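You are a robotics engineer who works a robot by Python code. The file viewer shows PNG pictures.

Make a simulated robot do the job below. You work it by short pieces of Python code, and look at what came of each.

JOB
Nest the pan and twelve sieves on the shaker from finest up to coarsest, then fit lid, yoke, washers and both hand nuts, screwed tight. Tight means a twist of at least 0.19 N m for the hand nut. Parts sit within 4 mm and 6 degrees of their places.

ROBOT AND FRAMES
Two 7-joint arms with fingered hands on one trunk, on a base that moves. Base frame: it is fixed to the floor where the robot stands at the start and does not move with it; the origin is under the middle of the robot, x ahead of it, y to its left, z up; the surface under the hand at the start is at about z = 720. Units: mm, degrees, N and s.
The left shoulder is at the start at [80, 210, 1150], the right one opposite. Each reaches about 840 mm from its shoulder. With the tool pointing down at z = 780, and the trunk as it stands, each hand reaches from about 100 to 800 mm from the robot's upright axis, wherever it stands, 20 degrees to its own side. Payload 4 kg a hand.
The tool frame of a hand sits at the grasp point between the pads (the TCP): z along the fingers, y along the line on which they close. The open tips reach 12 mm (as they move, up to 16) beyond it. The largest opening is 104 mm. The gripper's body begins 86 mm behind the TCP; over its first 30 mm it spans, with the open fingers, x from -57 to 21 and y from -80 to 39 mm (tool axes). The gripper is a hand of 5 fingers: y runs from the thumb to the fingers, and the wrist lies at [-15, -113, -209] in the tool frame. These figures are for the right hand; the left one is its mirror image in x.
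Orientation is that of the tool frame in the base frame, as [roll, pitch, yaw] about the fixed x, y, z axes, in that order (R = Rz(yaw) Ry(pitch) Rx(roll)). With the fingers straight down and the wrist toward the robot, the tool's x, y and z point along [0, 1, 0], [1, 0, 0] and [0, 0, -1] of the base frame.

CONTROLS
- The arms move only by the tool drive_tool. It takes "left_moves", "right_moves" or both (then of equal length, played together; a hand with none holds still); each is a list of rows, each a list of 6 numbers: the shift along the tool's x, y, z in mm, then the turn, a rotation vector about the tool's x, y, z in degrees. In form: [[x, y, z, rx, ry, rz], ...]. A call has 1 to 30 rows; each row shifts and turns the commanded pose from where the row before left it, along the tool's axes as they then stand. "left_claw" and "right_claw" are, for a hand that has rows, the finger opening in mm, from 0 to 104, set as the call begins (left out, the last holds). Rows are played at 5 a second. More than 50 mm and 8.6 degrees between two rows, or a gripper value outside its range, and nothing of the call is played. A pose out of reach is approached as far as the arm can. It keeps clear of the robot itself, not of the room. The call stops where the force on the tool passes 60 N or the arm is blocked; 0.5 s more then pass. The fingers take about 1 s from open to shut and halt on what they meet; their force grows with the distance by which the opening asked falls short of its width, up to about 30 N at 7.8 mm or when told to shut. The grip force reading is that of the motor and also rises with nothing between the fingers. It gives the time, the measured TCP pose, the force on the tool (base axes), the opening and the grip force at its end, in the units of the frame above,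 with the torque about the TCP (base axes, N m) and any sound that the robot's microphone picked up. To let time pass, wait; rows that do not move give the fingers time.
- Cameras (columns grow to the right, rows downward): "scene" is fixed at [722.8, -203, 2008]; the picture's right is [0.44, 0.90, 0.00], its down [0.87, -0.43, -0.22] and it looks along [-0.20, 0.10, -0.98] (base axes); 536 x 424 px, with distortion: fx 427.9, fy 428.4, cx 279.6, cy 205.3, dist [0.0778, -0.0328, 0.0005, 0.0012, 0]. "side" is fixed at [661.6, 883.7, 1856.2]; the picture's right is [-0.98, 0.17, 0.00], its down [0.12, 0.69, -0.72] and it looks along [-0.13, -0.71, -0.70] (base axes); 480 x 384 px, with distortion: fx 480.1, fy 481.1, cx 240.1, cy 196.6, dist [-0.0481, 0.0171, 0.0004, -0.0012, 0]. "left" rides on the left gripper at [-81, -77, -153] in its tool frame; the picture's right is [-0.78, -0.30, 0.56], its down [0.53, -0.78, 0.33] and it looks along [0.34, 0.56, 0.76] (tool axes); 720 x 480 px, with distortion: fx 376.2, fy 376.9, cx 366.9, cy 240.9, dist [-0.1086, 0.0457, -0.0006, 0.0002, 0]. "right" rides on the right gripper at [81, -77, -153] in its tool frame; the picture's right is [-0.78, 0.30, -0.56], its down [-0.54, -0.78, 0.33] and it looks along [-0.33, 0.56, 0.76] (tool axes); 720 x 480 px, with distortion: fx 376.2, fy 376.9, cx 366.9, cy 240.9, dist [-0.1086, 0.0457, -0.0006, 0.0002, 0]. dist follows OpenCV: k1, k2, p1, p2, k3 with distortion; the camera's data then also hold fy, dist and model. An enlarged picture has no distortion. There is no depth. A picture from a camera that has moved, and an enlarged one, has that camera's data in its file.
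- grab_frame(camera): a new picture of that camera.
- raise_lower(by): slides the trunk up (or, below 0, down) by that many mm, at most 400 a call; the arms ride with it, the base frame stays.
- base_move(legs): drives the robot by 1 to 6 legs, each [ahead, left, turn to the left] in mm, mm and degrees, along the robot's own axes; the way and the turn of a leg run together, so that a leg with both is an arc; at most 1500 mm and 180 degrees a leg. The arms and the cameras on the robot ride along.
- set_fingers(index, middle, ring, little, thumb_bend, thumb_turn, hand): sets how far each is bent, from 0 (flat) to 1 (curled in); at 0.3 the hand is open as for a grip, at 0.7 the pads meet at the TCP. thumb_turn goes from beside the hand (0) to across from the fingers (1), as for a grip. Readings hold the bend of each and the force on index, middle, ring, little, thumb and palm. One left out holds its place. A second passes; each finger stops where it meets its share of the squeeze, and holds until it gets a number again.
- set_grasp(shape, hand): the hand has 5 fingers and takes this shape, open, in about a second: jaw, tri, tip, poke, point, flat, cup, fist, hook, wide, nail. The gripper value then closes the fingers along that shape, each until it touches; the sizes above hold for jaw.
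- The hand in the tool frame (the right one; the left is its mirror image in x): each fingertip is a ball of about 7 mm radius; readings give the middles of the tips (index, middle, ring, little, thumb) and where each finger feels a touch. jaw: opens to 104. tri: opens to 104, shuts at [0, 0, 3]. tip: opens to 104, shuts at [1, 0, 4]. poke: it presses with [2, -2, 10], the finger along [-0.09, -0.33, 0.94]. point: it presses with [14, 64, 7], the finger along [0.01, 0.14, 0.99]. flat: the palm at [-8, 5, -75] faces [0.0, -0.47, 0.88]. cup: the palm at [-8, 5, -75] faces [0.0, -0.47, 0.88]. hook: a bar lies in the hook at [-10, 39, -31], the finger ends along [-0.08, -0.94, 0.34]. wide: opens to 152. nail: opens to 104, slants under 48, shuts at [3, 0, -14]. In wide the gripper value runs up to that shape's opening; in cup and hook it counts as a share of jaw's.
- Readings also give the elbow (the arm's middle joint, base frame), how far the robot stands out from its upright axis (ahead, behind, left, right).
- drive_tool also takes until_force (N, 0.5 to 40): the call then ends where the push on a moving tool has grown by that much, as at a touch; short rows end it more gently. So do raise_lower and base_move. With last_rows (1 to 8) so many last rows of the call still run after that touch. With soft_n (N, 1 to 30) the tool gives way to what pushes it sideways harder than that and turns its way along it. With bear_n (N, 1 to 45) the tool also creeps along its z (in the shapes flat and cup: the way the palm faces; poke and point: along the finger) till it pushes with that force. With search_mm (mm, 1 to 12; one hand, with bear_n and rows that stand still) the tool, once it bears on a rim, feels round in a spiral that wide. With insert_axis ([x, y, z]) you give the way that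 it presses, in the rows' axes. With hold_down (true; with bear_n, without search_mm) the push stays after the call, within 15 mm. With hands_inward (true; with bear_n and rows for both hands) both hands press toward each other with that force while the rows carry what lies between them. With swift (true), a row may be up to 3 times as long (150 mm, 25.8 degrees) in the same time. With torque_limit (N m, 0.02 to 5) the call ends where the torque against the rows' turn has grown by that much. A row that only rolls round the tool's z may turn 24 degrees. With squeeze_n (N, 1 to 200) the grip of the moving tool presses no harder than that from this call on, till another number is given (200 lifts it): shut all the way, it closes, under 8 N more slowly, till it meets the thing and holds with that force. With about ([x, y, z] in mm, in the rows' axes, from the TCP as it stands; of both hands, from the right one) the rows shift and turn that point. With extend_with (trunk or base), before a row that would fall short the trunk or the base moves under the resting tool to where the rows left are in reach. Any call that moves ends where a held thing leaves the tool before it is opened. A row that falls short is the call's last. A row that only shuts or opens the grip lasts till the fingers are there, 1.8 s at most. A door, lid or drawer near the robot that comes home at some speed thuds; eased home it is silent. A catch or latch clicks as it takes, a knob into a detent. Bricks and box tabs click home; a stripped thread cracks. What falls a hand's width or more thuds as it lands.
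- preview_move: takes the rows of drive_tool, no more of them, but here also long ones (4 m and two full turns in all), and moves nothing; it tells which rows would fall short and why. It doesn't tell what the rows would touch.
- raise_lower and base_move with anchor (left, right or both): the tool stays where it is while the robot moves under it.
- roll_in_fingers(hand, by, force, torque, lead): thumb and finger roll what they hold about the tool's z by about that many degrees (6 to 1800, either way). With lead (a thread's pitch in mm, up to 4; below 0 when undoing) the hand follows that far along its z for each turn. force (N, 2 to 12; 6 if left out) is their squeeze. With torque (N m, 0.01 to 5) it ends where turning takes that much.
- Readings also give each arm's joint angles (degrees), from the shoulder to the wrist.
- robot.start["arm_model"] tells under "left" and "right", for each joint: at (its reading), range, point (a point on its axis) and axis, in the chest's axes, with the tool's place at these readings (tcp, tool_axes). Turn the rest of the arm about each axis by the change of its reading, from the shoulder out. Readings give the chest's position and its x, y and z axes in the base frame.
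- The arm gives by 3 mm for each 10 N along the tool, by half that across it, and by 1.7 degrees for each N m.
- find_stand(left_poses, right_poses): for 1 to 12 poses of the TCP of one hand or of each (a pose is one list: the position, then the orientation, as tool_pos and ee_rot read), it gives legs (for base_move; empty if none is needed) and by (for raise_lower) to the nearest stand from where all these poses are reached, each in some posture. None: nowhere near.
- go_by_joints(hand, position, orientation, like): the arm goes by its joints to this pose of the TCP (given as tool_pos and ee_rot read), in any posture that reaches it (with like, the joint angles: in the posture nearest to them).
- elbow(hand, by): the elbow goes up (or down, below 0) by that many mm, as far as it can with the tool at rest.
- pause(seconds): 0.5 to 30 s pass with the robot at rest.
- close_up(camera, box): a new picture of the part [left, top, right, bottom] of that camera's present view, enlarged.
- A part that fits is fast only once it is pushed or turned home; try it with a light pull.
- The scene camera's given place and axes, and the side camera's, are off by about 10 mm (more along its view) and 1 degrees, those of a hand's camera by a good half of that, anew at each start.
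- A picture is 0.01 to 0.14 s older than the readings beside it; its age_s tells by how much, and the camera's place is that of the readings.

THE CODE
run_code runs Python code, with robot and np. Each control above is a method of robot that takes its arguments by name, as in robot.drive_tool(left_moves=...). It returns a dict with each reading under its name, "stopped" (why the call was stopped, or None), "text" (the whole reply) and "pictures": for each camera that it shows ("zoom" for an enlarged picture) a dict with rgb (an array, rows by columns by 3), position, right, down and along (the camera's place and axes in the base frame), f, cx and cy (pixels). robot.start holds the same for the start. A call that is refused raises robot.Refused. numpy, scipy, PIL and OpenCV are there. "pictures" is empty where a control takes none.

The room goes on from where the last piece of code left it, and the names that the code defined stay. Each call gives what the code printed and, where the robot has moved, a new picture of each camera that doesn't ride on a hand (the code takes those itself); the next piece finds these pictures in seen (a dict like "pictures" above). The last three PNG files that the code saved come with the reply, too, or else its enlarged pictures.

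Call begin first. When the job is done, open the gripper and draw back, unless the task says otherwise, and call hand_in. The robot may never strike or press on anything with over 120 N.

Request:
begin()

```text
The code runs in /workdir/runs/start0.
time: 0.0
left_tool_pos: [402.4, 392.5, 1118.2]
left_ee_rot: [-179.9, 0.1, 90.0]
left_contact_force: [-0.7, 0.1, 0.1]
left_torque: [-0.02, 0.01, -0.04]
left_gripper_width: 103.6
left_grip_force: 0.0
left_shape: jaw
left_bend: [0.3, 0.3, 0.3, 0.3, 0.3, 0.97]
left_finger forces: [0.0, 0.0, 0.0, 0.0, 0.0, 0.0]
left_fingertips: [[-5.8, 57.9, 2.5], [11.3, 58.8, 4.4], [27.8, 60.6, 0.0], [43.2, 56.7, -19.4], [0.2, -58.4, 2.1]]
left_joint angles: [79.3, 82.4, -38.8, 104.4, 80.9, -106.2, 15.5]
left_elbow: [120.8, 502.5, 1094.5]
right_tool_pos: [495.9, -322.5, 1150.2]
right_ee_rot: [-179.9, -0.1, 90.0]
right_contact_force: [-0.2, 0.6, 0.3]
right_torque: [0.01, -0.02, -0.03]
right_gripper_width: 103.7
right_grip_force: 0.0
right_shape: jaw
right_bend: [0.3, 0.3, 0.3, 0.3, 0.3, 0.97]
right_finger forces: [0.0, 0.1, 0.1, 0.0, 0.0, 0.0]
right_fingertips: [[6.0, 57.8, 3.2], [-10.7, 59.1, 3.8], [-27.6, 58.3, -0.1], [-42.8, 57.3, -19.5], [-0.3, -58.7, 2.1]]
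right_joint angles: [49.3, 84.4, -30.9, 91.8, 59.7, -115.3, 19.1]
right_elbow: [266.1, -443.5, 1103.7]
trunk travel left (down, up): [-525.0, 315.0]
robot x, y, heading: [1.6, 2.4, -0.1]
stands out: [572.0, 270.0, 567.0, 514.0]
chest position: [2.7, 1.5, 1149.0]
chest axes: [[1.0, 0.0, -0.0022], [0.0, 1.0, -0.0002], [0.0022, 0.0002, 1.0]]
at 0 s; pictures: scene, side
```

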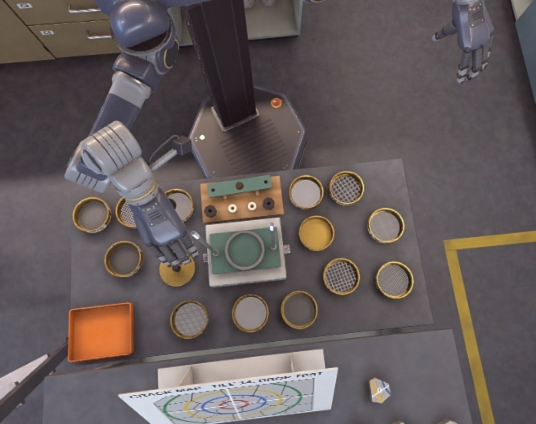

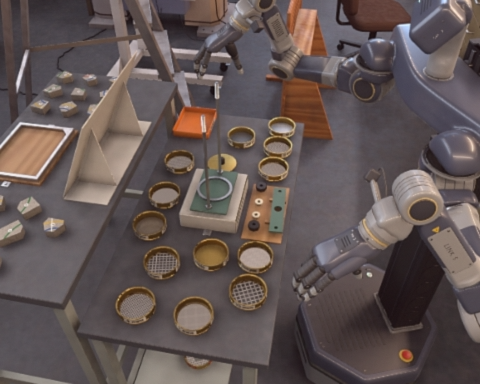

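```python
from PIL import Image
import cv2, json
print({k:(v if k not in('pictures','text') else None) for k,v in robot.start.items()})
def save(p,name):
    Image.fromarray(p['rgb']).save(name)
r=robot.close_up(camera='scene',box=[60,150,250,360]); save(r['pictures']['zoom'],'a.png'); print(r['text'])
r=robot.close_up(camera='scene',box=[230,150,430,360]); save(r['pictures']['zoom'],'b.png')
r=robot.close_up(camera='side',box=[100,70,320,350]); save(r['pictures']['zoom'],'c.png')
```

```text
{'stopped': None, 'text': None, 'time': 0.0, 'left_tool_pos': [402.4, 392.5, 1118.2], 'left_ee_rot': [-179.9, 0.1, 90.0], 'left_contact_force': [-0.7, 0.1, 0.1], 'left_torque': [-0.02, 0.01, -0.04], 'left_gripper_width': 103.6, 'left_grip_force': 0.0, 'left_shape': 'jaw', 'left_bend': [0.3, 0.3, 0.3, 0.3, 0.3, 0.97], 'left_finger forces': [0.0, 0.0, 0.0, 0.0, 0.0, 0.0], 'left_fingertips': [[-5.8, 57.9, 2.5], [11.3, 58.8, 4.4], [27.8, 60.6, 0.0], [43.2, 56.7, -19.4], [0.2, -58.4, 2.1]], 'left_joint angles': [79.3, 82.4, -38.8, 104.4, 80.9, -106.2, 15.5], 'left_elbow': [120.8, 502.5, 1094.5], 'right_tool_pos': [495.9, -322.5, 1150.2], 'right_ee_rot': [-179.9, -0.1, 90.0], 'right_contact_force': [-0.2, 0.6, 0.3], 'right_torque': [0.01, -0.02, -0.03], 'right_gripper_width': 103.7, 'right_grip_force': 0.0, 'right_shape': 'jaw', 'right_bend': [0.3, 0.3, 0.3, 0.3, 0.3, 0.97], 'right_finger forces': [0.0, 0.1, 0.1, 0.0, 0.0, 0.0], 'right_fingertips': [[6.0, 57.8, 3.2], [-10.7, 59.1, 3.8], [-27.6, 58.3, -0.1], [-42.8, 57.3, -19.5], [-0.3, -58.7, 2.1]], 'right_joint angles': [49.3, 84.4, -30.9, 91.8, 59.7, -115.3, 19.1], 'right_elbow': [266.1, -443.5, 1103.7], 'trunk travel left (down, up)': [-525.0, 315.0], 'robot x, y, heading': [1.6, 2.4, -0.1], 'stands out': [572.0, 270.0, 567.0, 514.0],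 'chest position': [2.7, 1.5, 1149.0], 'chest axes': [[1.0, 0.0, -0.0022], [0.0, 1.0, -0.0002], [0.0022, 0.0002, 1.0]], 'pictures': None, 'arm_model': {'left': {'at': [79.34, 82.4, -38.85, 104.36, 80.94, -106.24, 15.51], 'range': [[-107.0, 107.0], [-66.0, 124.0], [-147.0, 147.0], [2.0, 147.0], [-164.0, 164.0], [-115.0, 115.0], [-172.0, 172.0]], 'point': [[77.3, 209.7, 70.3], [77.5, 209.7, 0.3], [94.0, 297.4, -11.5], [119.9, 502.3, -54.6], [167.8, 458.9, 19.1], [283.7, 406.6, 178.6], [326.0, 406.6, 122.8]], 'axis': [[-0.0022, -0.0002, 1.0], [0.9827, -0.1849, 0.0021], [-0.1836, -0.9741, 0.1317], [0.7514, -0.2254, -0.6202], [-0.5685, 0.2561, -0.7818], [-0.2126, -0.9638, -0.1611], [-0.604, 0.0, 0.797]], 'slides': [False, False, False, False, False, False, False], 'tcp': [397.8, 391.6, -30.3], 'tool_axes': [[-0.0006, 1.0, -0.0005], [1.0, 0.0006, 0.0028], [0.0028, -0.0005, -1.0]]}, 'right': {'at': [49.28, 84.35, -30.9, 91.82, 59.74, -115.33, 19.11], 'range': [[-107.0, 107.0], [-66.0, 124.0], [-147.0, 147.0], [2.0, 147.0], [-164.0, 164.0], [-115.0, 115.0], [-172.0, 172.0]], 'point': [[77.3, -210.3, 70.2], [77.5, -210.3, 0.2], [135.9, -278.2, -8.5], [263.5, -442.0, -46.0], [290.7, -398.8, 37.7], [376.7, -338.7, 212.6], [419.0, -338.6, 156.9]], 'axis': [[0.0022, 0.0002, -1.0], [-0.7579, -0.6524, -0.0018], [0.6495, -0.7542, -0.0972], [-0.6185, -0.5982, 0.5095], [0.4216, 0.2946, 0.8576], [0.2611, -0.9451, 0.1964], [0.6045, 0.0015, -0.7966]], 'slides': [False, False, False, False, False, False, False], 'tcp': [490.8, -323.3, 3.8], 'tool_axes': [[-0.0003, 1.0, 0.0016], [1.0, 0.0003, 0.0034], [0.0034, 0.0016, -1.0]]}}}
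2.02 times; it has an f, cx and cy of its own
at 0 s; pictures: a.png, b.png, c.png
```

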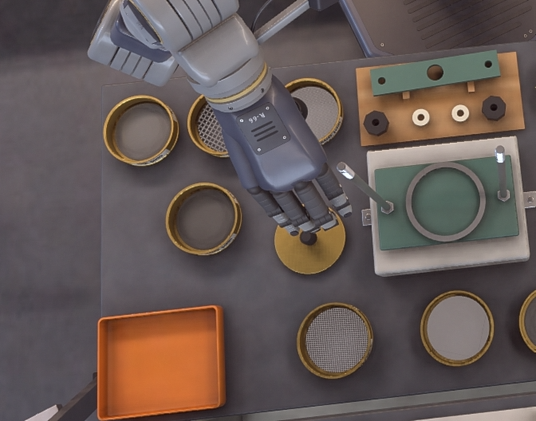

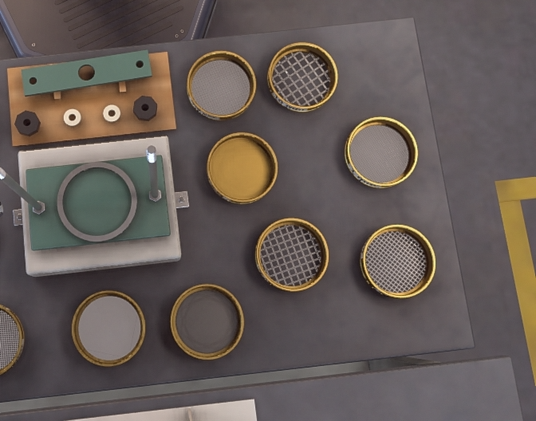

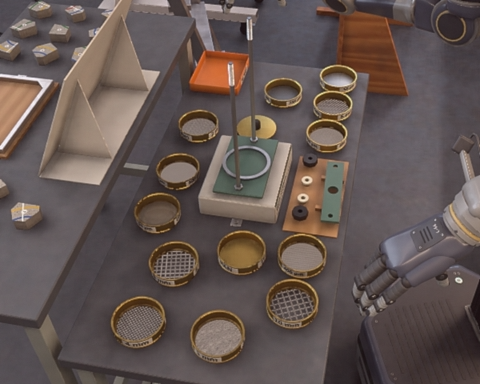

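```python
from scipy.spatial.transform import Rotation as Rot
p=robot.grab_frame(camera='scene'); print(p.keys()); print({k:v for k,v in p['pictures']['scene'].items() if k!='rgb'})
print({k:v for k,v in r['pictures']['zoom'].items() if k!='rgb'}, r['pictures']['zoom']['rgb'].shape)
def camK(p):
    K=np.array([[p['f'],0,p['cx']],[0,p.get('fy',p['f']),p['cy']],[0,0,1.]])
    d=np.array(p.get('dist',[0,0,0,0,0]),float)
    return K,d
def camR(p): return np.array([p['right'],p['down'],p['along']],float).T
def ray(p,uv):
    K,d=camK(p)
    n=cv2.undistortPoints(np.array(uv,float).reshape(-1,1,2),K,d).reshape(-1,2)
    v=np.c_[n,np.ones(len(n))]@camR(p).T
    return v
def onz(p,uv,z):
    v=ray(p,uv); o=np.array(p['position'],float)
    t=(z-o[2])/v[:,2]
    return np.squeeze(o+v*t[:,None])
def proj(p,X):
    X=np.array(X,float).reshape(-1,3); K,d=camK(p)
    Xc=(X-np.array(p['position']))@camR(p)
    uv,_=cv2.projectPoints(Xc,np.zeros(3),np.zeros(3),K,d)
    return np.squeeze(uv)
sc=p['pictures']['scene']
pts={'s1':(91,214),'s2':(132,212),'s3':(175,205),'s4':(123,258),'lid':(177,270),'s5':(189,319),'s6':(250,313),'s7':(299,310),'s8':(341,276),'s9':(395,280),'s10':(386,225),'s11':(346,187),'s12':(306,192),'pan':(317,233),'ring':(244,250),'yoke':(239,185)}
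for k,v in pts.items(): print(k,onz(sc,v,750).round())
for v in [(401,159),(432,323),(72,190),(68,365)]: print(onz(sc,v,720).round())
for i,b in enumerate([[110,230,290,345],[120,130,300,270],[200,100,310,190]]):
    r=robot.close_up(camera='side',box=b); save(r['pictures']['zoom'],f'{i}.png')
```

```text
dict_keys(['stopped', 'text', 'taken', 'pictures'])
{'position': array([ 722.8, -203. , 2008. ]), 'right': array([0.444, 0.896, 0.   ]), 'down': array([ 0.8741, -0.4331, -0.2199]), 'along': array([-0.1971,  0.0977, -0.9755]), 'f': 427.9, 'cx': 279.6, 'cy': 205.3, 'fy': 428.4, 'dist': array([ 0.0778, -0.0328,  0.0005,  0.0012,  0.    ]), 'model': 'radial', 'age_s': 0.091}
{'position': array([ 661.6,  883.7, 1856.2]), 'right': array([-0.9846,  0.1745,  0.    ]), 'down': array([ 0.1217,  0.6866, -0.7168]), 'along': array([-0.1251, -0.7058, -0.6973]), 'f': 655.1, 'cx': 281.3, 'cy': 173.5, 'age_s': 0.095} (384, 480, 3)
s1 [ 244. -590.  750.]
s2 [ 292. -480.  750.]
s3 [ 328. -358.  750.]
s4 [ 407. -554.  750.]
lid [ 509. -429.  750.]
s5 [ 649. -452.  750.]
s6 [ 712. -291.  750.]
s7 [ 766. -163.  750.]
s8 [735. -11. 750.]
s9 [813. 123. 750.]
s10 [662. 179. 750.]
s11 [507. 129. 750.]
s12 [467.  13. 750.]
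pan [593. -15. 750.]
ring [ 543. -231.  750.]
yoke [ 357. -160.  750.]
[498. 333. 720.]
[966. 164. 720.]
[ 137. -623.  720.]
[ 609. -805.  720.]
at 0 s; pictures: 0.png, 1.png, 2.png
```

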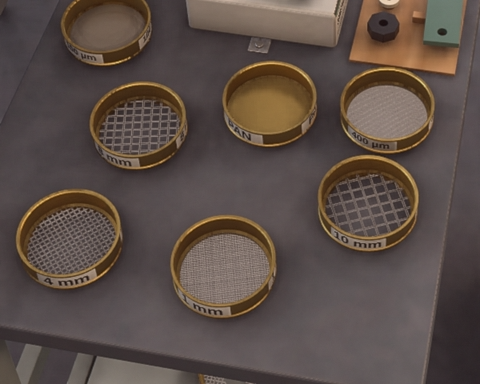

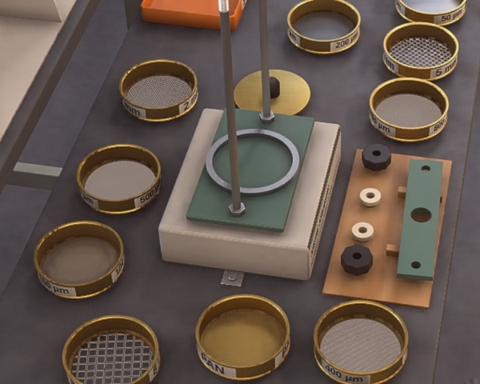

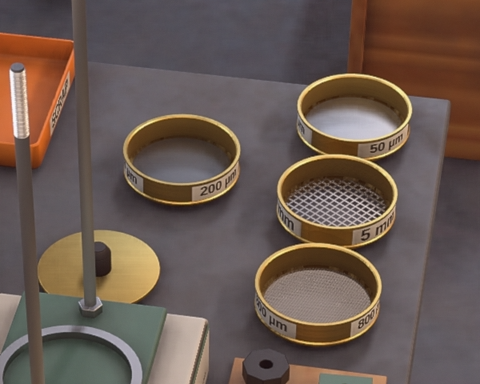

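```python
sd=robot.grab_frame(camera='side')['pictures']['side']
P={k:onz(sc,v,750) for k,v in pts.items()}
tiles=[]
for k in ['s1','s2','s3','s4','s5','s6','s7','s8','s9','s10','s11','s12','pan']:
    u,v=proj(sd,P[k]); 
    z=robot.close_up(camera='side',box=[int(u-35),int(v-28),int(u+35),int(v+28)])['pictures']['zoom']['rgb'].copy()
    cv2.putText(z,k,(5,30),0,1,(255,0,0),2); tiles.append(z)
z=robot.close_up(camera='side',box=[160,328,230,384])['pictures']['zoom']['rgb'].copy(); tiles.append(z)
def mosaic(t,n):
    t=list(t)
    while len(t)%n: t.append(np.zeros_like(t[0]))
    return np.vstack([np.hstack(t[i:i+n]) for i in range(0,len(t),n)])
Image.fromarray(mosaic(tiles[:6],3)).save('a.png');Image.fromarray(mosaic(tiles[6:12],3)).save('b.png');Image.fromarray(mosaic(tiles[12:],2)).save('c.png')
```

```text
at 0 s; pictures: a.png, b.png, c.png
```

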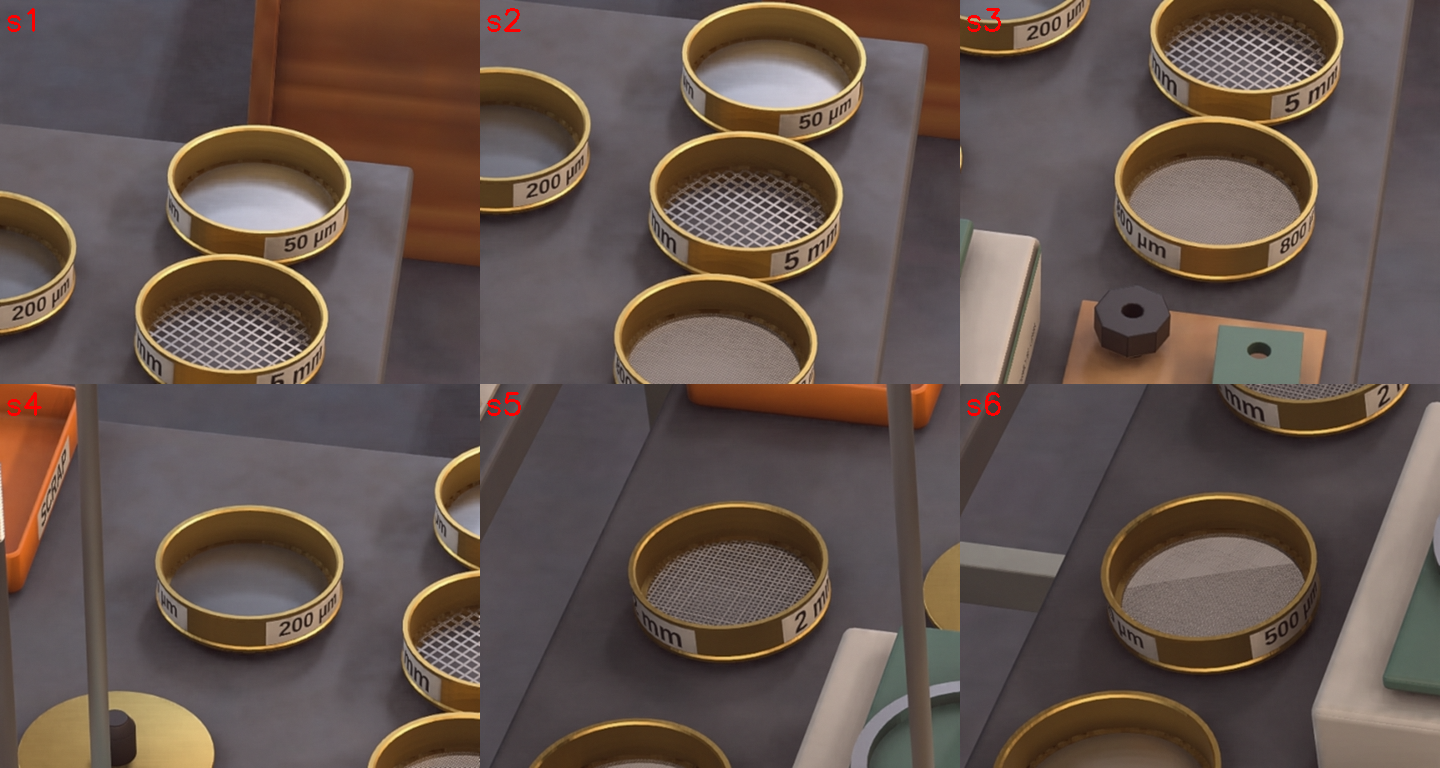

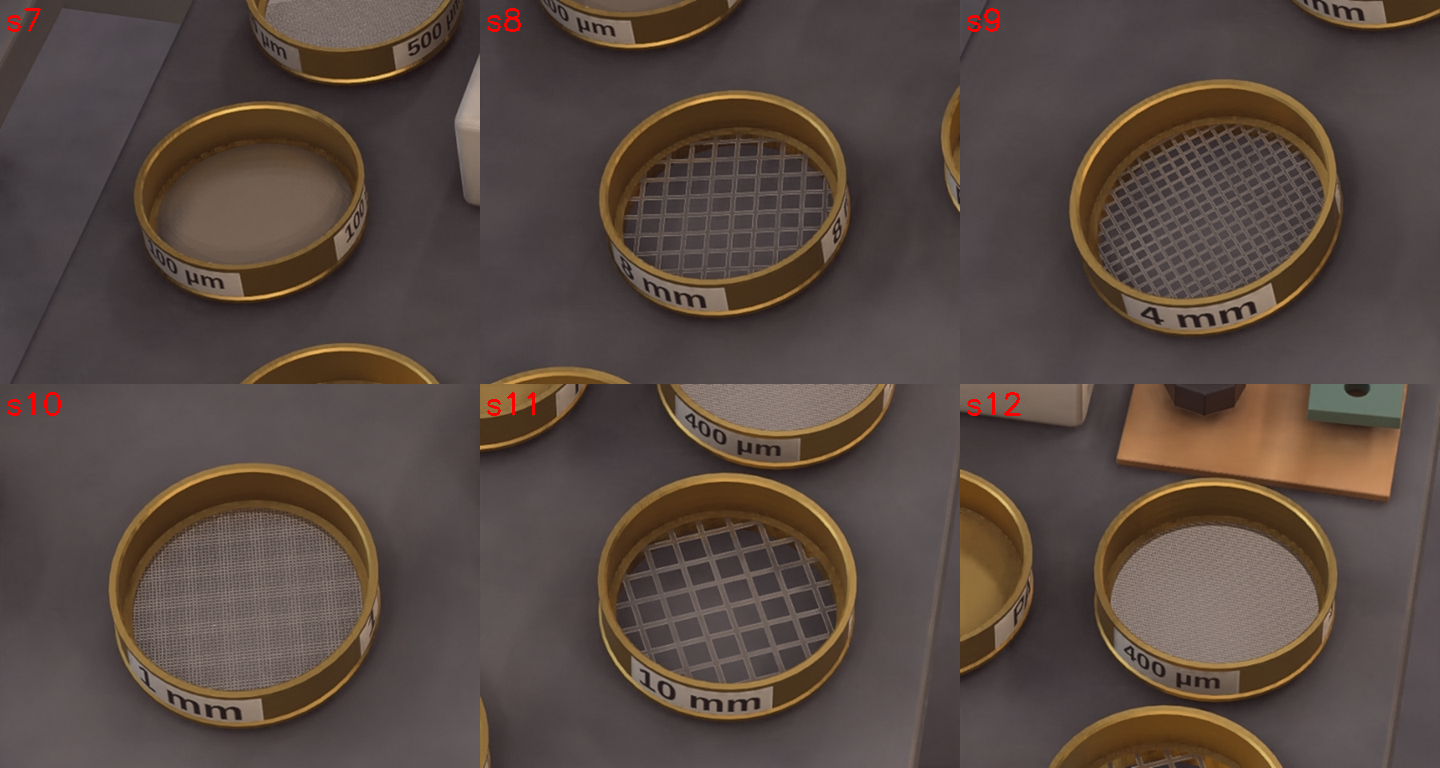

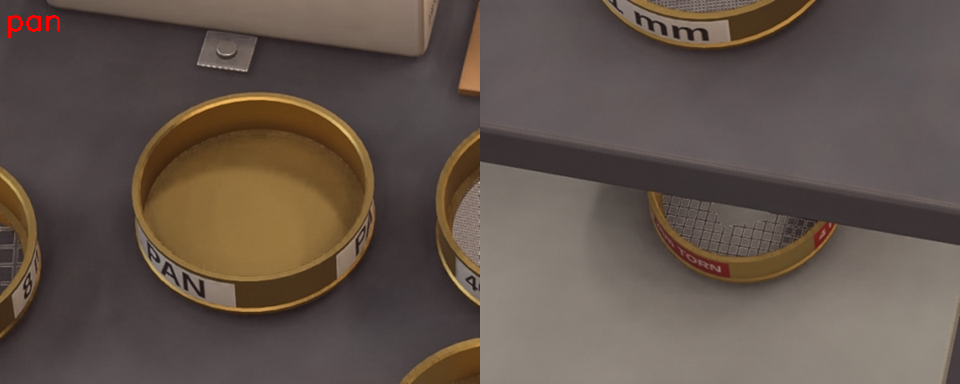

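```python
order=['pan','s1','s7','s4','s12','s6','s3','s10','s5','s9','s2','s8','s11']
L=robot.grab_frame(camera='left')['pictures']['left']; R_=robot.grab_frame(camera='right')['pictures']['right']
Image.fromarray(np.hstack([L['rgb'],R_['rgb']])).save('a.png')
def cu(cam,box): return robot.close_up(camera=cam,box=[int(b) for b in box])['pictures']['zoom']
zs=[cu('scene',[190,205,300,292]),cu('scene',[190,160,300,247])]
Image.fromarray(np.hstack([z['rgb'] for z in zs])).save('b.png')
zd=[cu('side',[170,160,270,240]),cu('side',[220,170,310,250]),cu('side',[170,75,250,139])]
Image.fromarray(np.hstack([z['rgb'] for z in zd])).save('c.png')
```

```text
at 0 s; pictures: a.png, b.png, c.png
```

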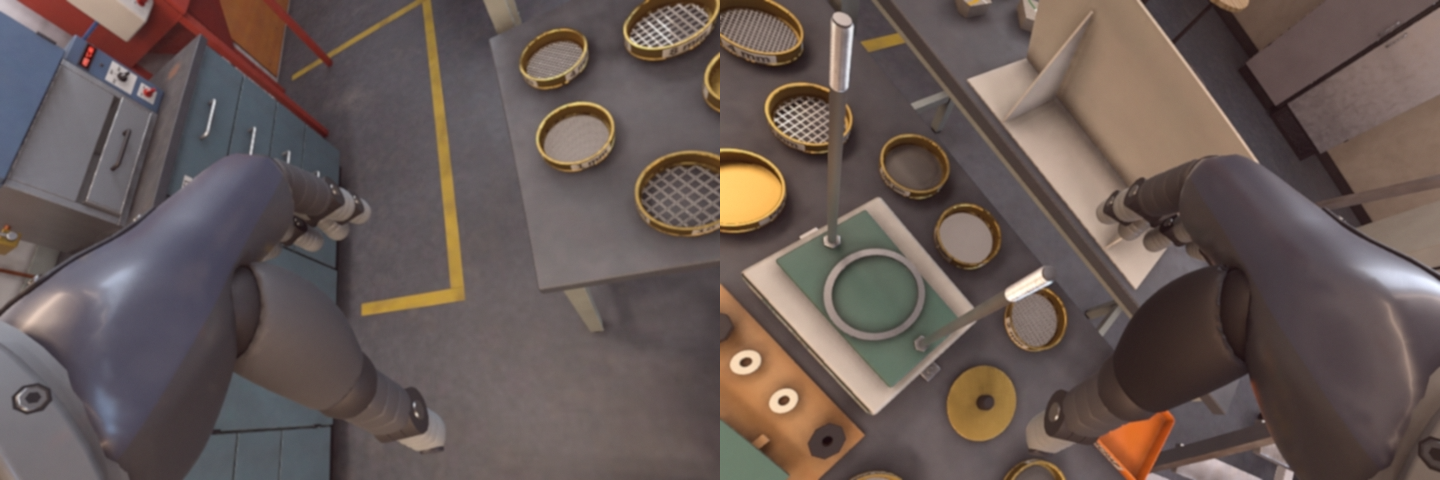

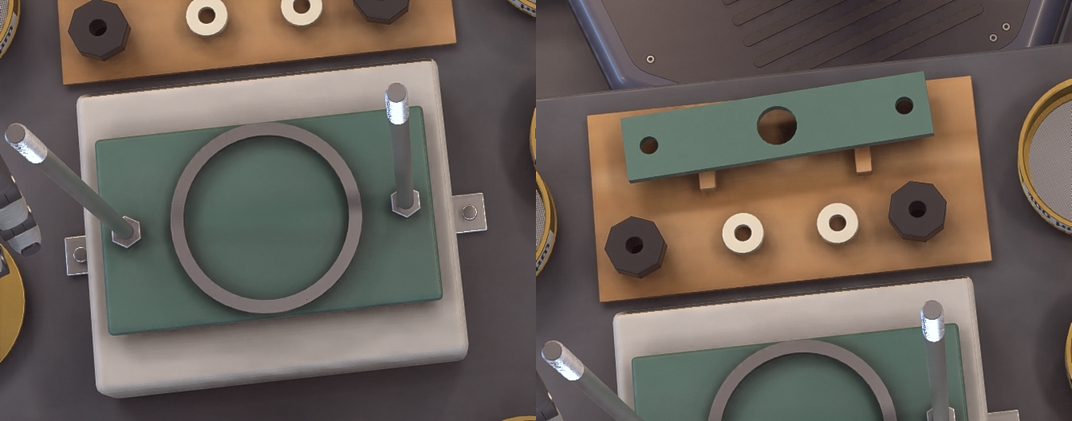

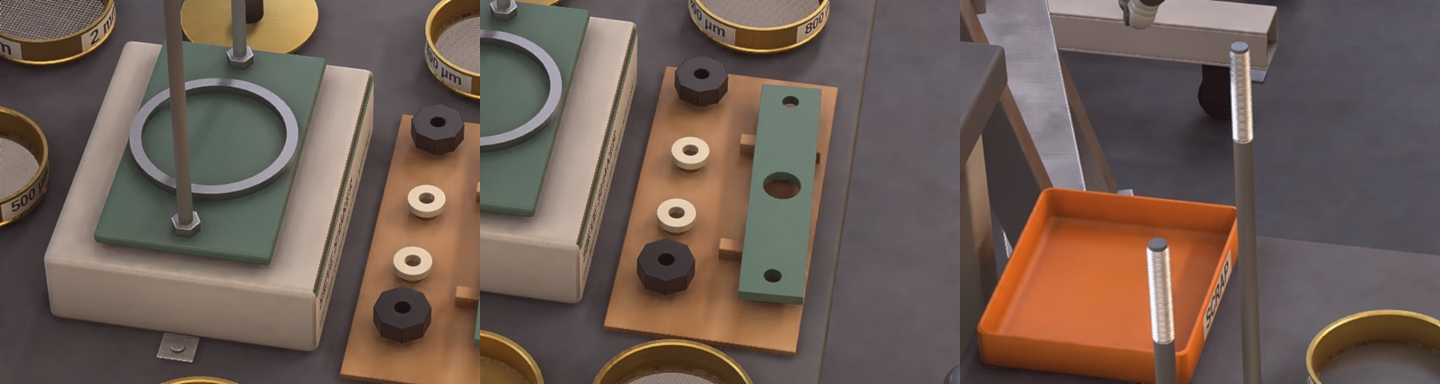

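```python
def tri(obs):
    A=np.zeros((3,3));b=np.zeros(3);Ls=[]
    for p,uv in obs:
        v=ray(p,uv)[0]; v/=np.linalg.norm(v); o=np.array(p['position'],float)
        M=np.eye(3)-np.outer(v,v); A+=M; b+=M@o; Ls.append((M,o))
    X=np.linalg.solve(A,b)
    return X,[round(float(np.linalg.norm(M@(X-o))),1) for M,o in Ls]
np.set_printoptions(suppress=True,precision=1,linewidth=160)
F={'rodR_top':[(zs[0],(15,131)),(zd[2],(1240-960,47)),(R_,(1047-720,274))],
'rodL_top':[(zs[0],(396,92)),(zd[2],(1158-960,245)),(R_,(841-720,20))],
'ring':[(zs[0],(266,217)),(zd[0],(214,135)),(R_,(875-720,293))],
'nutR':[(zs[1],(634-536,245)),(zd[1],(702-480,73)),(R_,(827-720,441))],
'nutL':[(zs[1],(917-536,209)),(zd[1],(666-480,259))],
'wR':[(zs[1],(743-536,233)),(zd[1],(690-480,152)),(R_,(784-720,400))],
'wL':[(zs[1],(837-536,223)),(zd[1],(676-480,213)),(R_,(745-720,362))],
'yC':[(zs[1],(777-536,125)),(zd[1],(782-480,185))],
'yR':[(zs[1],(649-536,145)),(zd[1],(790-480,101))],
'yL':[(zs[1],(904-536,105)),(zd[1],(772-480,275))],
'hexR':[(zs[0],(125,231)),(zd[0],(240,54)),(R_,(921-720,344))],
'hexL':[(zs[0],(405,202)),(zd[0],(186,222)),(R_,(832-720,240))],
}
for k,o in F.items(): print(k,*tri(o), tri(o[:2])[0])
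```

```text
rodR_top [ 515.4 -302.  1137.9] [3.3, 5.6, 6.3] [ 519.4 -299.4 1145.1]
rodL_top [ 572.9 -148.1 1138.7] [2.1, 4.8, 6.2] [ 575.7 -148.8 1143. ]
ring [ 545.5 -226.4  806.6] [5.5, 3.5, 7.7] [ 549.2 -227.4  809.8]
nutR [ 384.5 -270.4  754.6] [7.1, 1.9, 6.9] [ 387.9 -271.4  755.2]
nutL [ 445.7 -104.6  753.1] [2.7, 2.7] [ 445.7 -104.6  753.1]
wR [ 405.4 -206.8  742.7] [6.3, 1.6, 6.6] [ 408.6 -207.9  743.1]
wL [ 425.9 -151.   743.8] [6.4, 1.7, 7.3] [ 429.3 -152.6  743.7]
yC [ 356.3 -159.4  750. ] [3.6, 3.6] [ 356.3 -159.4  750. ]
yR [ 332.6 -236.8  751.2] [3.8, 3.8] [ 332.6 -236.8  751.2]
yL [380.5 -82.1 749.4] [3.0, 3.0] [380.5 -82.1 749.4]
hexR [ 516.8 -303.7  807. ] [5.3, 3.5, 7.2] [ 520.6 -303.6  811. ]
hexL [ 574.5 -150.6  806.3] [4.4, 2.7, 6.1] [ 577.3 -151.6  808.4]
at 0 s; pictures: none, as the robot has not moved
```

```python
import time
S=dict(robot.start)
def upd(r):
    for k,v in r.items():
        if k not in('pictures','text'): S[k]=v
    if r.get('stopped'): print('STOPPED:',r['stopped'])
    return r
def Rm(e): return Rot.from_euler('xyz',e,degrees=True).as_matrix()
def eul(R): return Rot.from_matrix(R).as_euler('xyz',degrees=True)
def pose(h): return np.array(S[h+'_tool_pos'],float),Rm(S[h+'_ee_rot'])
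def Rz(a): return Rot.from_euler('z',a,degrees=True).as_matrix()
RD=np.array([[0,1,0],[1,0,0],[0,0,-1.]]).T
def down(head): return Rz(head)@RD   # head: direction of tool y (thumb->fingers)
def mkrows(p0,R0,way,step=40,astep=7):
    rows=[]
    for p1,R1 in way:
        p1=np.array(p1,float); R1=R0 if R1 is None else R1
        rv=Rot.from_matrix(R0.T@R1).as_rotvec()
        n=int(max(1,np.ceil(np.linalg.norm(p1-p0)/step-1e-6),np.ceil(np.degrees(np.linalg.norm(rv))/astep-1e-6)))
        dR=Rot.from_rotvec(rv/n).as_matrix(); Rc=R0.copy()
        for i in range(n):
            rows.append([float(x) for x in list(Rc.T@((p1-p0)/n))+list(np.degrees(rv/n))]); Rc=Rc@dR
        p0,R0=p1,R1
    return rows
AM=robot.start['arm_model']
def fk(h,q,chest=None):
    m=AM[h]; T=np.eye(4); pts=[]
    for i in range(7):
        p=np.array(m['point'][i]);a=np.array(m['axis'][i]);a=a/np.linalg.norm(a)
        pts.append((T@np.r_[p,1])[:3])
        Ri=Rot.from_rotvec(a*np.radians(q[i]-m['at'][i])).as_matrix()
        Ti=np.eye(4);Ti[:3,:3]=Ri;Ti[:3,3]=p-Ri@p; T=T@Ti
    tcp=(T@np.r_[m['tcp'],1])[:3]; Rt=T[:3,:3]@np.array(m['tool_axes']).T
    c,A=chest if chest is not None else (np.array(S['chest position']),np.array(S['chest axes']).T)
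    return np.array(pts)@A.T+c, A@tcp+c, A@Rt
r=upd(robot.raise_lower(by=200)); print(r['text'])
for h in('left','right'): print(fk(h,S[h+'_joint angles'])[:2])
```

```text
time: 3.0
left_tool_pos: [403.1, 392.8, 1316.2]
left_ee_rot: [-179.8, 0.1, 90.0]
left_contact_force: [0.0, -0.7, 0.1]
left_torque: [0.02, 0.0, -0.01]
left_gripper_width: 103.6
left_grip_force: 0.0
left_shape: jaw
left_bend: [0.3, 0.3, 0.3, 0.3, 0.3, 0.97]
left_finger forces: [0.0, 0.1, 0.0, 0.0, 0.0, 0.1]
left_fingertips: [[-5.8, 57.9, 2.5], [11.3, 58.8, 4.4], [27.8, 60.6, 0.0], [43.2, 56.7, -19.4], [0.2, -58.4, 2.1]]
left_joint angles: [79.3, 82.0, -38.9, 104.5, 80.7, -106.3, 15.4]
left_elbow: [122.9, 500.4, 1292.5]
right_tool_pos: [496.3, -323.2, 1350.9]
right_ee_rot: [-179.9, 0.0, 90.0]
right_contact_force: [0.1, -0.2, -0.5]
right_torque: [-0.01, 0.02, -0.01]
right_gripper_width: 103.7
right_grip_force: 0.0
right_shape: jaw
right_bend: [0.3, 0.3, 0.3, 0.3, 0.3, 0.97]
right_finger forces: [0.0, 0.0, 0.1, 0.0, 0.0, 0.0]
right_fingertips: [[6.0, 57.8, 3.2], [-10.7, 59.1, 3.8], [-27.6, 58.3, -0.1], [-42.8, 57.3, -19.5], [-0.3, -58.7, 2.1]]
right_joint angles: [49.3, 84.0, -30.8, 92.0, 59.5, -115.4, 19.0]
right_elbow: [265.8, -442.9, 1301.8]
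trunk travel left (down, up): [-725.0, 115.0]
robot x, y, heading: [1.6, 2.4, -0.1]
stands out: [572.0, 270.0, 567.0, 514.0]
chest position: [1.9, 0.2, 1351.0]
chest axes: [[1.0, 0.0, -0.0023], [0.0, 1.0, -0.0002], [0.0023, 0.0002, 1.0]]
(array([[  79.4,  209.9, 1421.1],
       [  79.4,  209.9, 1351.1],
       [  95.9,  297.5, 1338.6],
       [ 121.8,  502.1, 1294. ],
       [ 169.9,  458.9, 1367.7],
       [ 286.3,  407.2, 1527. ],
       [ 328.4,  407.1, 1471.1]]), array([ 399.6,  391.9, 1317.7]))
(array([[  79.4, -210.1, 1421.1],
       [  79.4, -210.1, 1351.1],
       [ 137.7, -278. , 1341.7],
       [ 265. , -441.6, 1302.7],
       [ 292.5, -398.7, 1386.4],
       [ 378.9, -339.1, 1561.3],
       [ 421.1, -339.1, 1505.4]]), array([ 492.4, -323.8, 1352.1]))
at 3 s; pictures: scene, side
```

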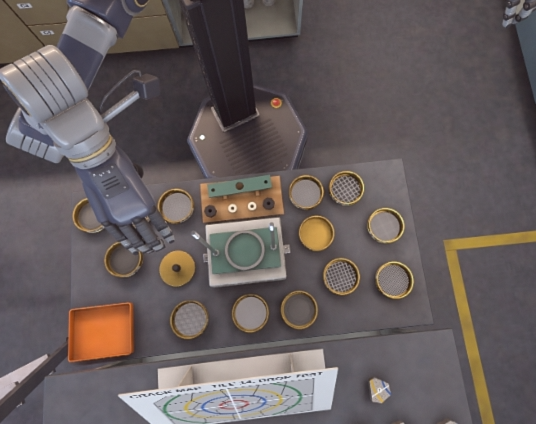

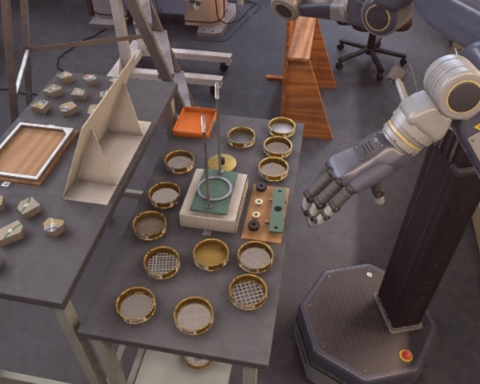

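```python
z1=cu('side',[60,250,300,384]); z2=cu('side',[270,250,440,384]); z3=cu('scene',[170,70,330,200])
Image.fromarray(np.hstack([z1['rgb'],z2['rgb']])).save('a.png'); save(z3,'b.png')
L=robot.grab_frame(camera='left')['pictures']['left']; R_=robot.grab_frame(camera='right')['pictures']['right']
Image.fromarray(np.hstack([L['rgb'],R_['rgb']])).save('c.png')
print({k:v for k,v in L.items() if k!='rgb'})
```

```text
{'position': array([ 327.3,  310.9, 1470.3]), 'right': array([-0.3, -0.8, -0.6]), 'down': array([-0.8,  0.5, -0.3]), 'along': array([ 0.6,  0.3, -0.8]), 'f': 376.2, 'cx': 366.9, 'cy': 240.9, 'fy': 376.9, 'dist': array([-0.1,  0. , -0. ,  0. ,  0. ]), 'model': 'radial', 'age_s': 0.107}
at 3 s; pictures: a.png, b.png, c.png
```

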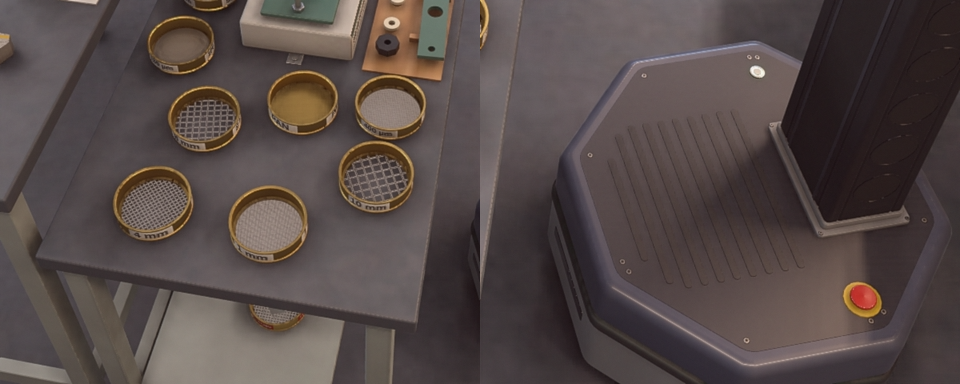

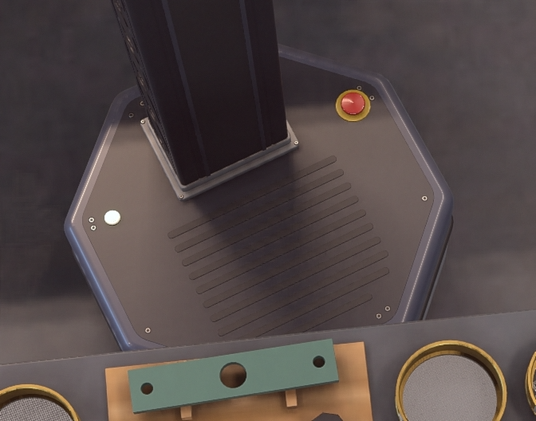

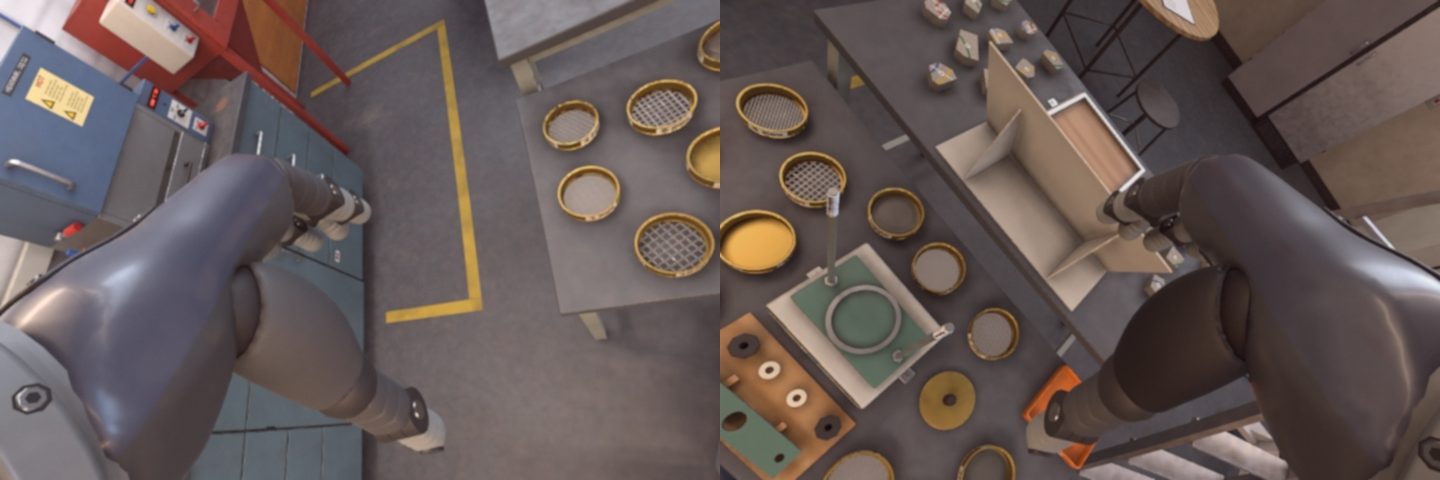

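```python
r=upd(robot.base_move(legs=[[0,0,-20.5],[55,-10,0]])); print(r['text'])
```

```text
time: 5.7
left_tool_pos: [566.0, 195.6, 1316.4]
left_ee_rot: [-179.7, 0.0, 69.6]
left_contact_force: [-1.0, -0.3, -0.3]
left_torque: [0.02, -0.01, -0.06]
left_gripper_width: 103.5
left_grip_force: 0.0
left_shape: jaw
left_bend: [0.3, 0.3, 0.3, 0.3, 0.3, 0.97]
left_finger forces: [0.0, 0.1, 0.0, 0.0, 0.0, 0.1]
left_fingertips: [[-5.8, 57.9, 2.5], [11.3, 58.8, 4.4], [27.8, 60.6, 0.0], [43.2, 56.7, -19.4], [0.2, -58.4, 2.1]]
left_joint angles: [79.3, 82.2, -38.8, 104.5, 80.8, -106.4, 15.5]
left_elbow: [341.5, 400.3, 1295.1]
right_tool_pos: [405.4, -505.0, 1349.6]
right_ee_rot: [-179.7, -0.2, 69.6]
right_contact_force: [-0.5, 0.3, -0.5]
right_torque: [-0.03, -0.01, -0.01]
right_gripper_width: 104.0
right_grip_force: 0.2
right_shape: jaw
right_bend: [0.3, 0.3, 0.3, 0.3, 0.3, 0.97]
right_finger forces: [0.0, 0.0, 0.1, 0.1, 0.1, 0.0]
right_fingertips: [[6.0, 57.8, 3.2], [-10.7, 59.1, 3.8], [-27.6, 58.3, -0.1], [-42.8, 57.3, -19.5], [-0.3, -58.7, 2.1]]
right_joint angles: [49.2, 84.1, -30.8, 92.0, 59.6, -115.5, 19.1]
right_elbow: [142.5, -537.2, 1301.0]
trunk travel left (down, up): [-726.0, 114.0]
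robot x, y, heading: [49.2, -28.2, -20.5]
stands out: [576.0, 270.0, 566.0, 514.0]
chest position: [56.8, -31.4, 1351.7]
chest axes: [[0.9374, -0.3481, -0.005], [0.3481, 0.9374, 0.0002], [0.0046, -0.0019, 1.0]]
at 6 s; pictures: scene, side
```

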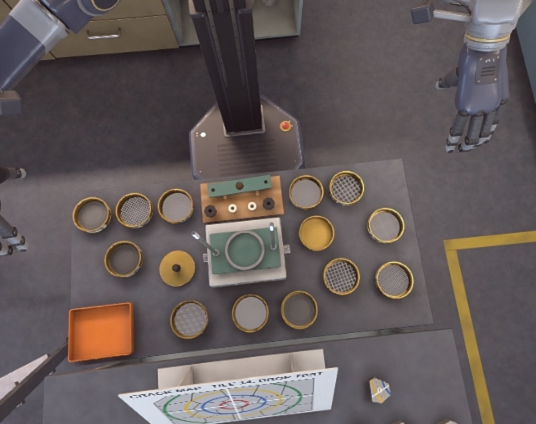

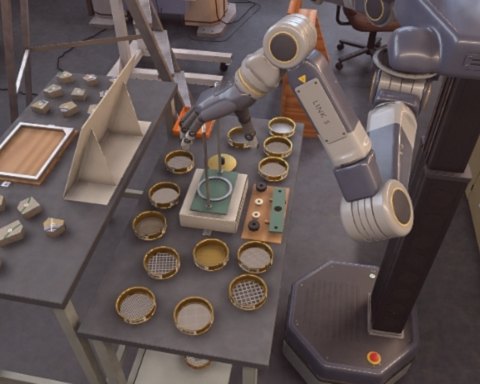

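```python
import pickle
H0=-20.5
RT=Rz(H0)
def T(n,l,z): return RT@np.array([n,l,z],float)
def toT(p): return np.array(p,float)@RT
def dn(a=0): return down(H0+a)
rods=[np.array([516.,-302.5]),np.array([573.5,-149.5])]; ROD_TOP=1142
def segpts(a,b,n=8): return np.linspace(a,b,n)
def hand_spheres(h,wide=True):
    s=1 if h=='right' else -1
    Y=70 if wide else 30
    out=[]
    for x in(6,-11,-28,-46):
        for p in segpts([x,Y,0 if x>-40 else -19],[x,max(Y-10,45),-50],4): out.append((p,11))
        for p in segpts([x,max(Y-10,45),-50],[x,20,-85],3): out.append((p,13))
    for p in segpts([0,-Y,0],[0,-60,-90],6): out.append((p,14))
    for x in(0,-33):
        for p in segpts([x,10,-90],[x,-50,-135],4): out.append((p,26))
    for p in segpts([-15,-50,-135],[-15,-113,-209],4): out.append((p,48))
    out.append((np.array([-15,-113,-209.]),62))
    out.append((np.array([81,-77,-153.]),32))
    for p in segpts([81,-77,-153],[10,-85,-170],4): out.append((p,18))
    P=np.array([o[0] for o in out],float); P[:,0]*=s
    return P,np.array([o[1] for o in out],float)
def rod_clear(W,rad):
    best=1e9
    for c in rods:
        d=np.sqrt(((W[:,:2]-c)**2).sum(1)+np.clip(W[:,2]-ROD_TOP,0,None)**2)-rad-5
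        best=min(best,d.min())
    return best
def hand_clear(h,p,R,wide=True):
    P,rad=hand_spheres(h,wide); return rod_clear(P@R.T+p,rad)
def arm_clear(h,q=None):
    pts,_,_=fk(h,S[h+'_joint angles'] if q is None else q)
    W=np.vstack([segpts(pts[1],pts[3],10),segpts(pts[3],pts[5],12)])
    return rod_clear(W,np.full(len(W),62.)),W[:,2].min()-62
def play(p0,R0,rows):
    out=[]
    for r_ in rows:
        p0=p0+R0@np.array(r_[:3]); R0=R0@Rot.from_rotvec(np.radians(r_[3:])).as_matrix(); out.append((p0,R0))
    return out
def st(h):
    p,R=pose(h); Rt=RT.T@R
    return f"t={S['time']} {h} T{toT(p)} head {np.degrees(np.arctan2(Rt[1,1],Rt[0,1])):.1f} zax {np.round(Rt[:,2]*57.3,1)[:2]} F{toT(S[h+'_contact_force'])} M{S[h+'_torque']} w{S[h+'_gripper_width']} ff{S[h+'_finger forces']} q{S[h+'_joint angles']} armclr {np.array(arm_clear(h))}"
def go(h,way,step=40,astep=7,minclr=10,wide=True,quiet=False,prev=True,**kw):
    p0,R0=pose(h); rows=mkrows(p0,R0,way,step,astep)
    if minclr is not None:
        c=min(hand_clear(h,p,R,wide) for p,R in play(p0,R0,mkrows(p0,R0,way,8,3)))
        if c<minclr: raise Exception(f'hand clearance {c:.0f}')
    if 'claw' in kw: kw[h+'_claw']=kw.pop('claw')
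    for i in range(0,len(rows),30):
        r=upd(robot.drive_tool(**{h+'_moves':rows[i:i+30]},**kw))
        if r.get('stopped'): break
    if not quiet: print(st(h))
    return r
ref={}
for k,v in pts.items():
    if k in('ring','yoke'): continue
    ref[k]=cu('scene',[v[0]-44,v[1]-35,v[0]+45,v[1]+35])
Image.fromarray(mosaic([ref[k]['rgb'] for k in['pan','s1','s7','lid','s9','s12']],3)).save('a.png')
p0,R0=pose('left'); rows=mkrows(p0,R0,[(T(480,280,1000),dn(0))])
pv=robot.preview_move(left_moves=rows); print(pv)
```

```text
{'stopped': None, 'text': 'every row is in reach\nleft fingertips at the last pose, as now bent (base frame): [[597.0, 70.0, 999.0], [604.0, 86.0, 998.0], [611.0, 101.0, 1002.0], [613.0, 117.0, 1021.0], [489.0, 117.0, 1000.0]]', 'every row is in reach': '', 'left fingertips at the last pose, as now bent (base frame)': [[597.0, 70.0, 999.0], [604.0, 86.0, 998.0], [611.0, 101.0, 1002.0], [613.0, 117.0, 1021.0], [489.0, 117.0, 1000.0]], 'pictures': {}}
at 6 s; pictures: scene, side, a.png
```

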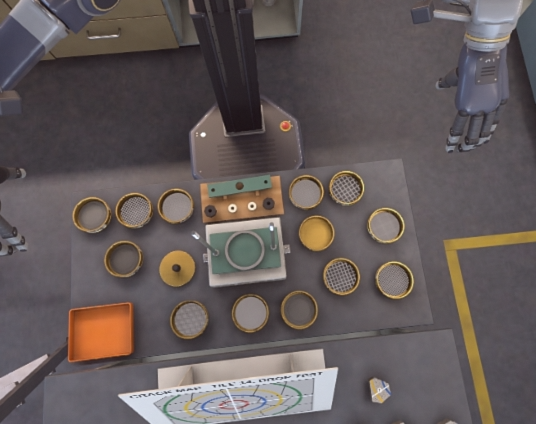

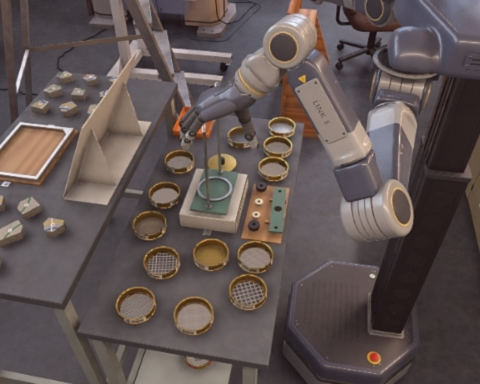

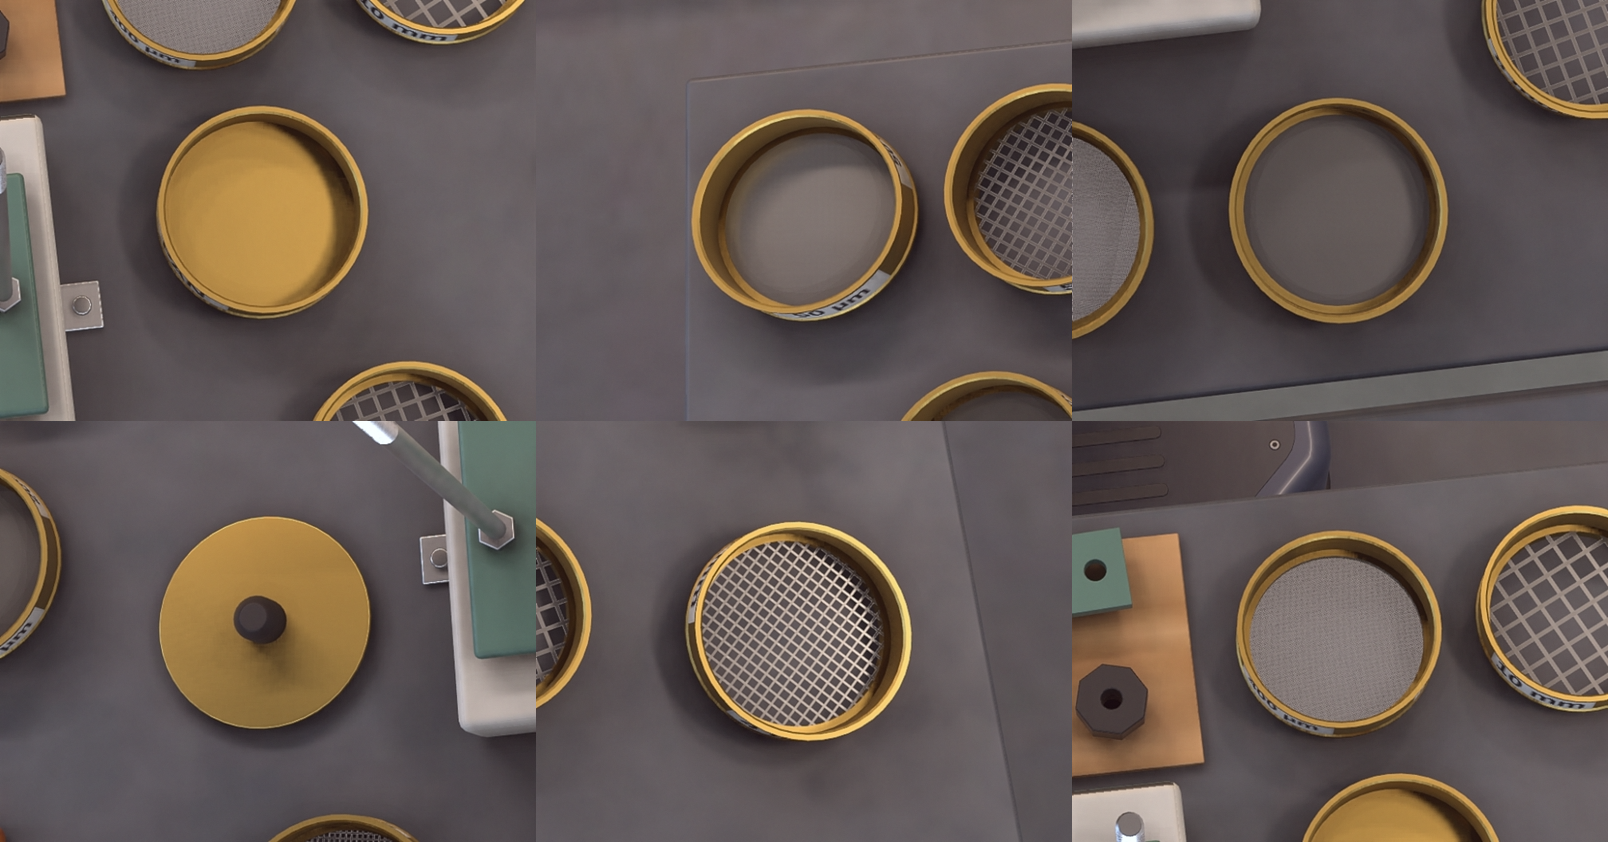

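```python
views=[]
def snap(h,keep=True):
    p=robot.grab_frame(camera=h)['pictures'][h]; p=dict(p); p['cam']=h; p['pose']=pose(h)
    if keep: views.append(p)
    return p
r=go('left',[(T(440,260,1050),dn(-20))],step=35)
a=snap('left')
r=go('left',[(T(380,200,930),dn(-45))],step=30)
b=snap('left')
Image.fromarray(np.hstack([a['rgb'],b['rgb']])).save('a.png')
r=upd(robot.set_grasp(shape='wide',hand='left')); print(r['text'])
```

```text
t=8.6 left T[ 434.8  262.3 1052.8] head -19.9 zax [0.  0.1] F[-0.1  0.6 -0.3] M[0.04, 0.01, 0.01] w103.5 ff[0.1, 0.0, 0.0, 0.0, 0.1, 0.0] q[102.0, 42.7, -91.9, 124.6, 51.1, -76.6, -5.4] armclr [ 315.  1069.5]
t=10.6 left T[381.7 195.8 929.4] head -45.0 zax [-0.1 -0.3] F[ 0.   0.2 -0.3] M[0.02, 0.02, -0.01] w103.5 ff[0.1, 0.1, 0.0, 0.0, 0.0, 0.1] q[97.6, 62.3, -130.7, 114.8, 55.8, -34.4, -16.1] armclr [ 293.5 1076.9]
time: 11.5
left_tool_pos: [426.0, 49.7, 929.6]
left_ee_rot: [179.9, 0.3, 24.5]
left_contact_force: [0.2, -0.7, -0.5]
left_torque: [0.01, 0.0, 0.01]
left_gripper_width: 149.4
left_grip_force: 0.1
left_shape: wide
left_bend: [0.15, 0.18, 0.14, 0.02, 0.0, 1.0]
left_finger forces: [0.0, 0.1, 0.1, 0.0, 0.0, 0.1]
left_fingertips: [[-5.7, 80.9, -12.9], [11.5, 79.9, -11.5], [28.6, 82.2, -14.7], [44.9, 75.7, -34.1], [-0.3, -83.0, -15.3]]
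left_joint angles: [97.6, 62.3, -130.7, 114.8, 55.8, -34.4, -16.1]
left_elbow: [240.4, 409.3, 1225.4]
right_tool_pos: [401.2, -504.1, 1350.7]
right_ee_rot: [-179.9, -0.1, 69.6]
right_contact_force: [-0.5, -0.8, -0.2]
right_torque: [0.0, -0.02, -0.01]
right_gripper_width: 104.0
right_grip_force: 0.0
right_shape: jaw
right_bend: [0.3, 0.3, 0.3, 0.3, 0.3, 0.97]
right_finger forces: [0.1, 0.1, 0.0, 0.0, 0.0, 0.0]
right_fingertips: [[6.0, 57.8, 3.2], [-10.7, 59.1, 3.8], [-27.6, 58.3, -0.1], [-42.8, 57.3, -19.5], [-0.3, -58.7, 2.1]]
right_joint angles: [49.1, 83.9, -31.0, 92.0, 59.4, -115.3, 19.1]
right_elbow: [142.5, -537.2, 1301.0]
trunk travel left (down, up): [-726.0, 114.0]
robot x, y, heading: [48.9, -28.0, -20.5]
stands out: [573.0, 270.0, 553.0, 514.0]
chest position: [51.5, -29.7, 1352.0]
chest axes: [[0.9375, -0.3481, -0.0019], [0.3481, 0.9375, 0.0001], [0.0018, -0.0007, 1.0]]
at 12 s; pictures: scene, side, a.png
```

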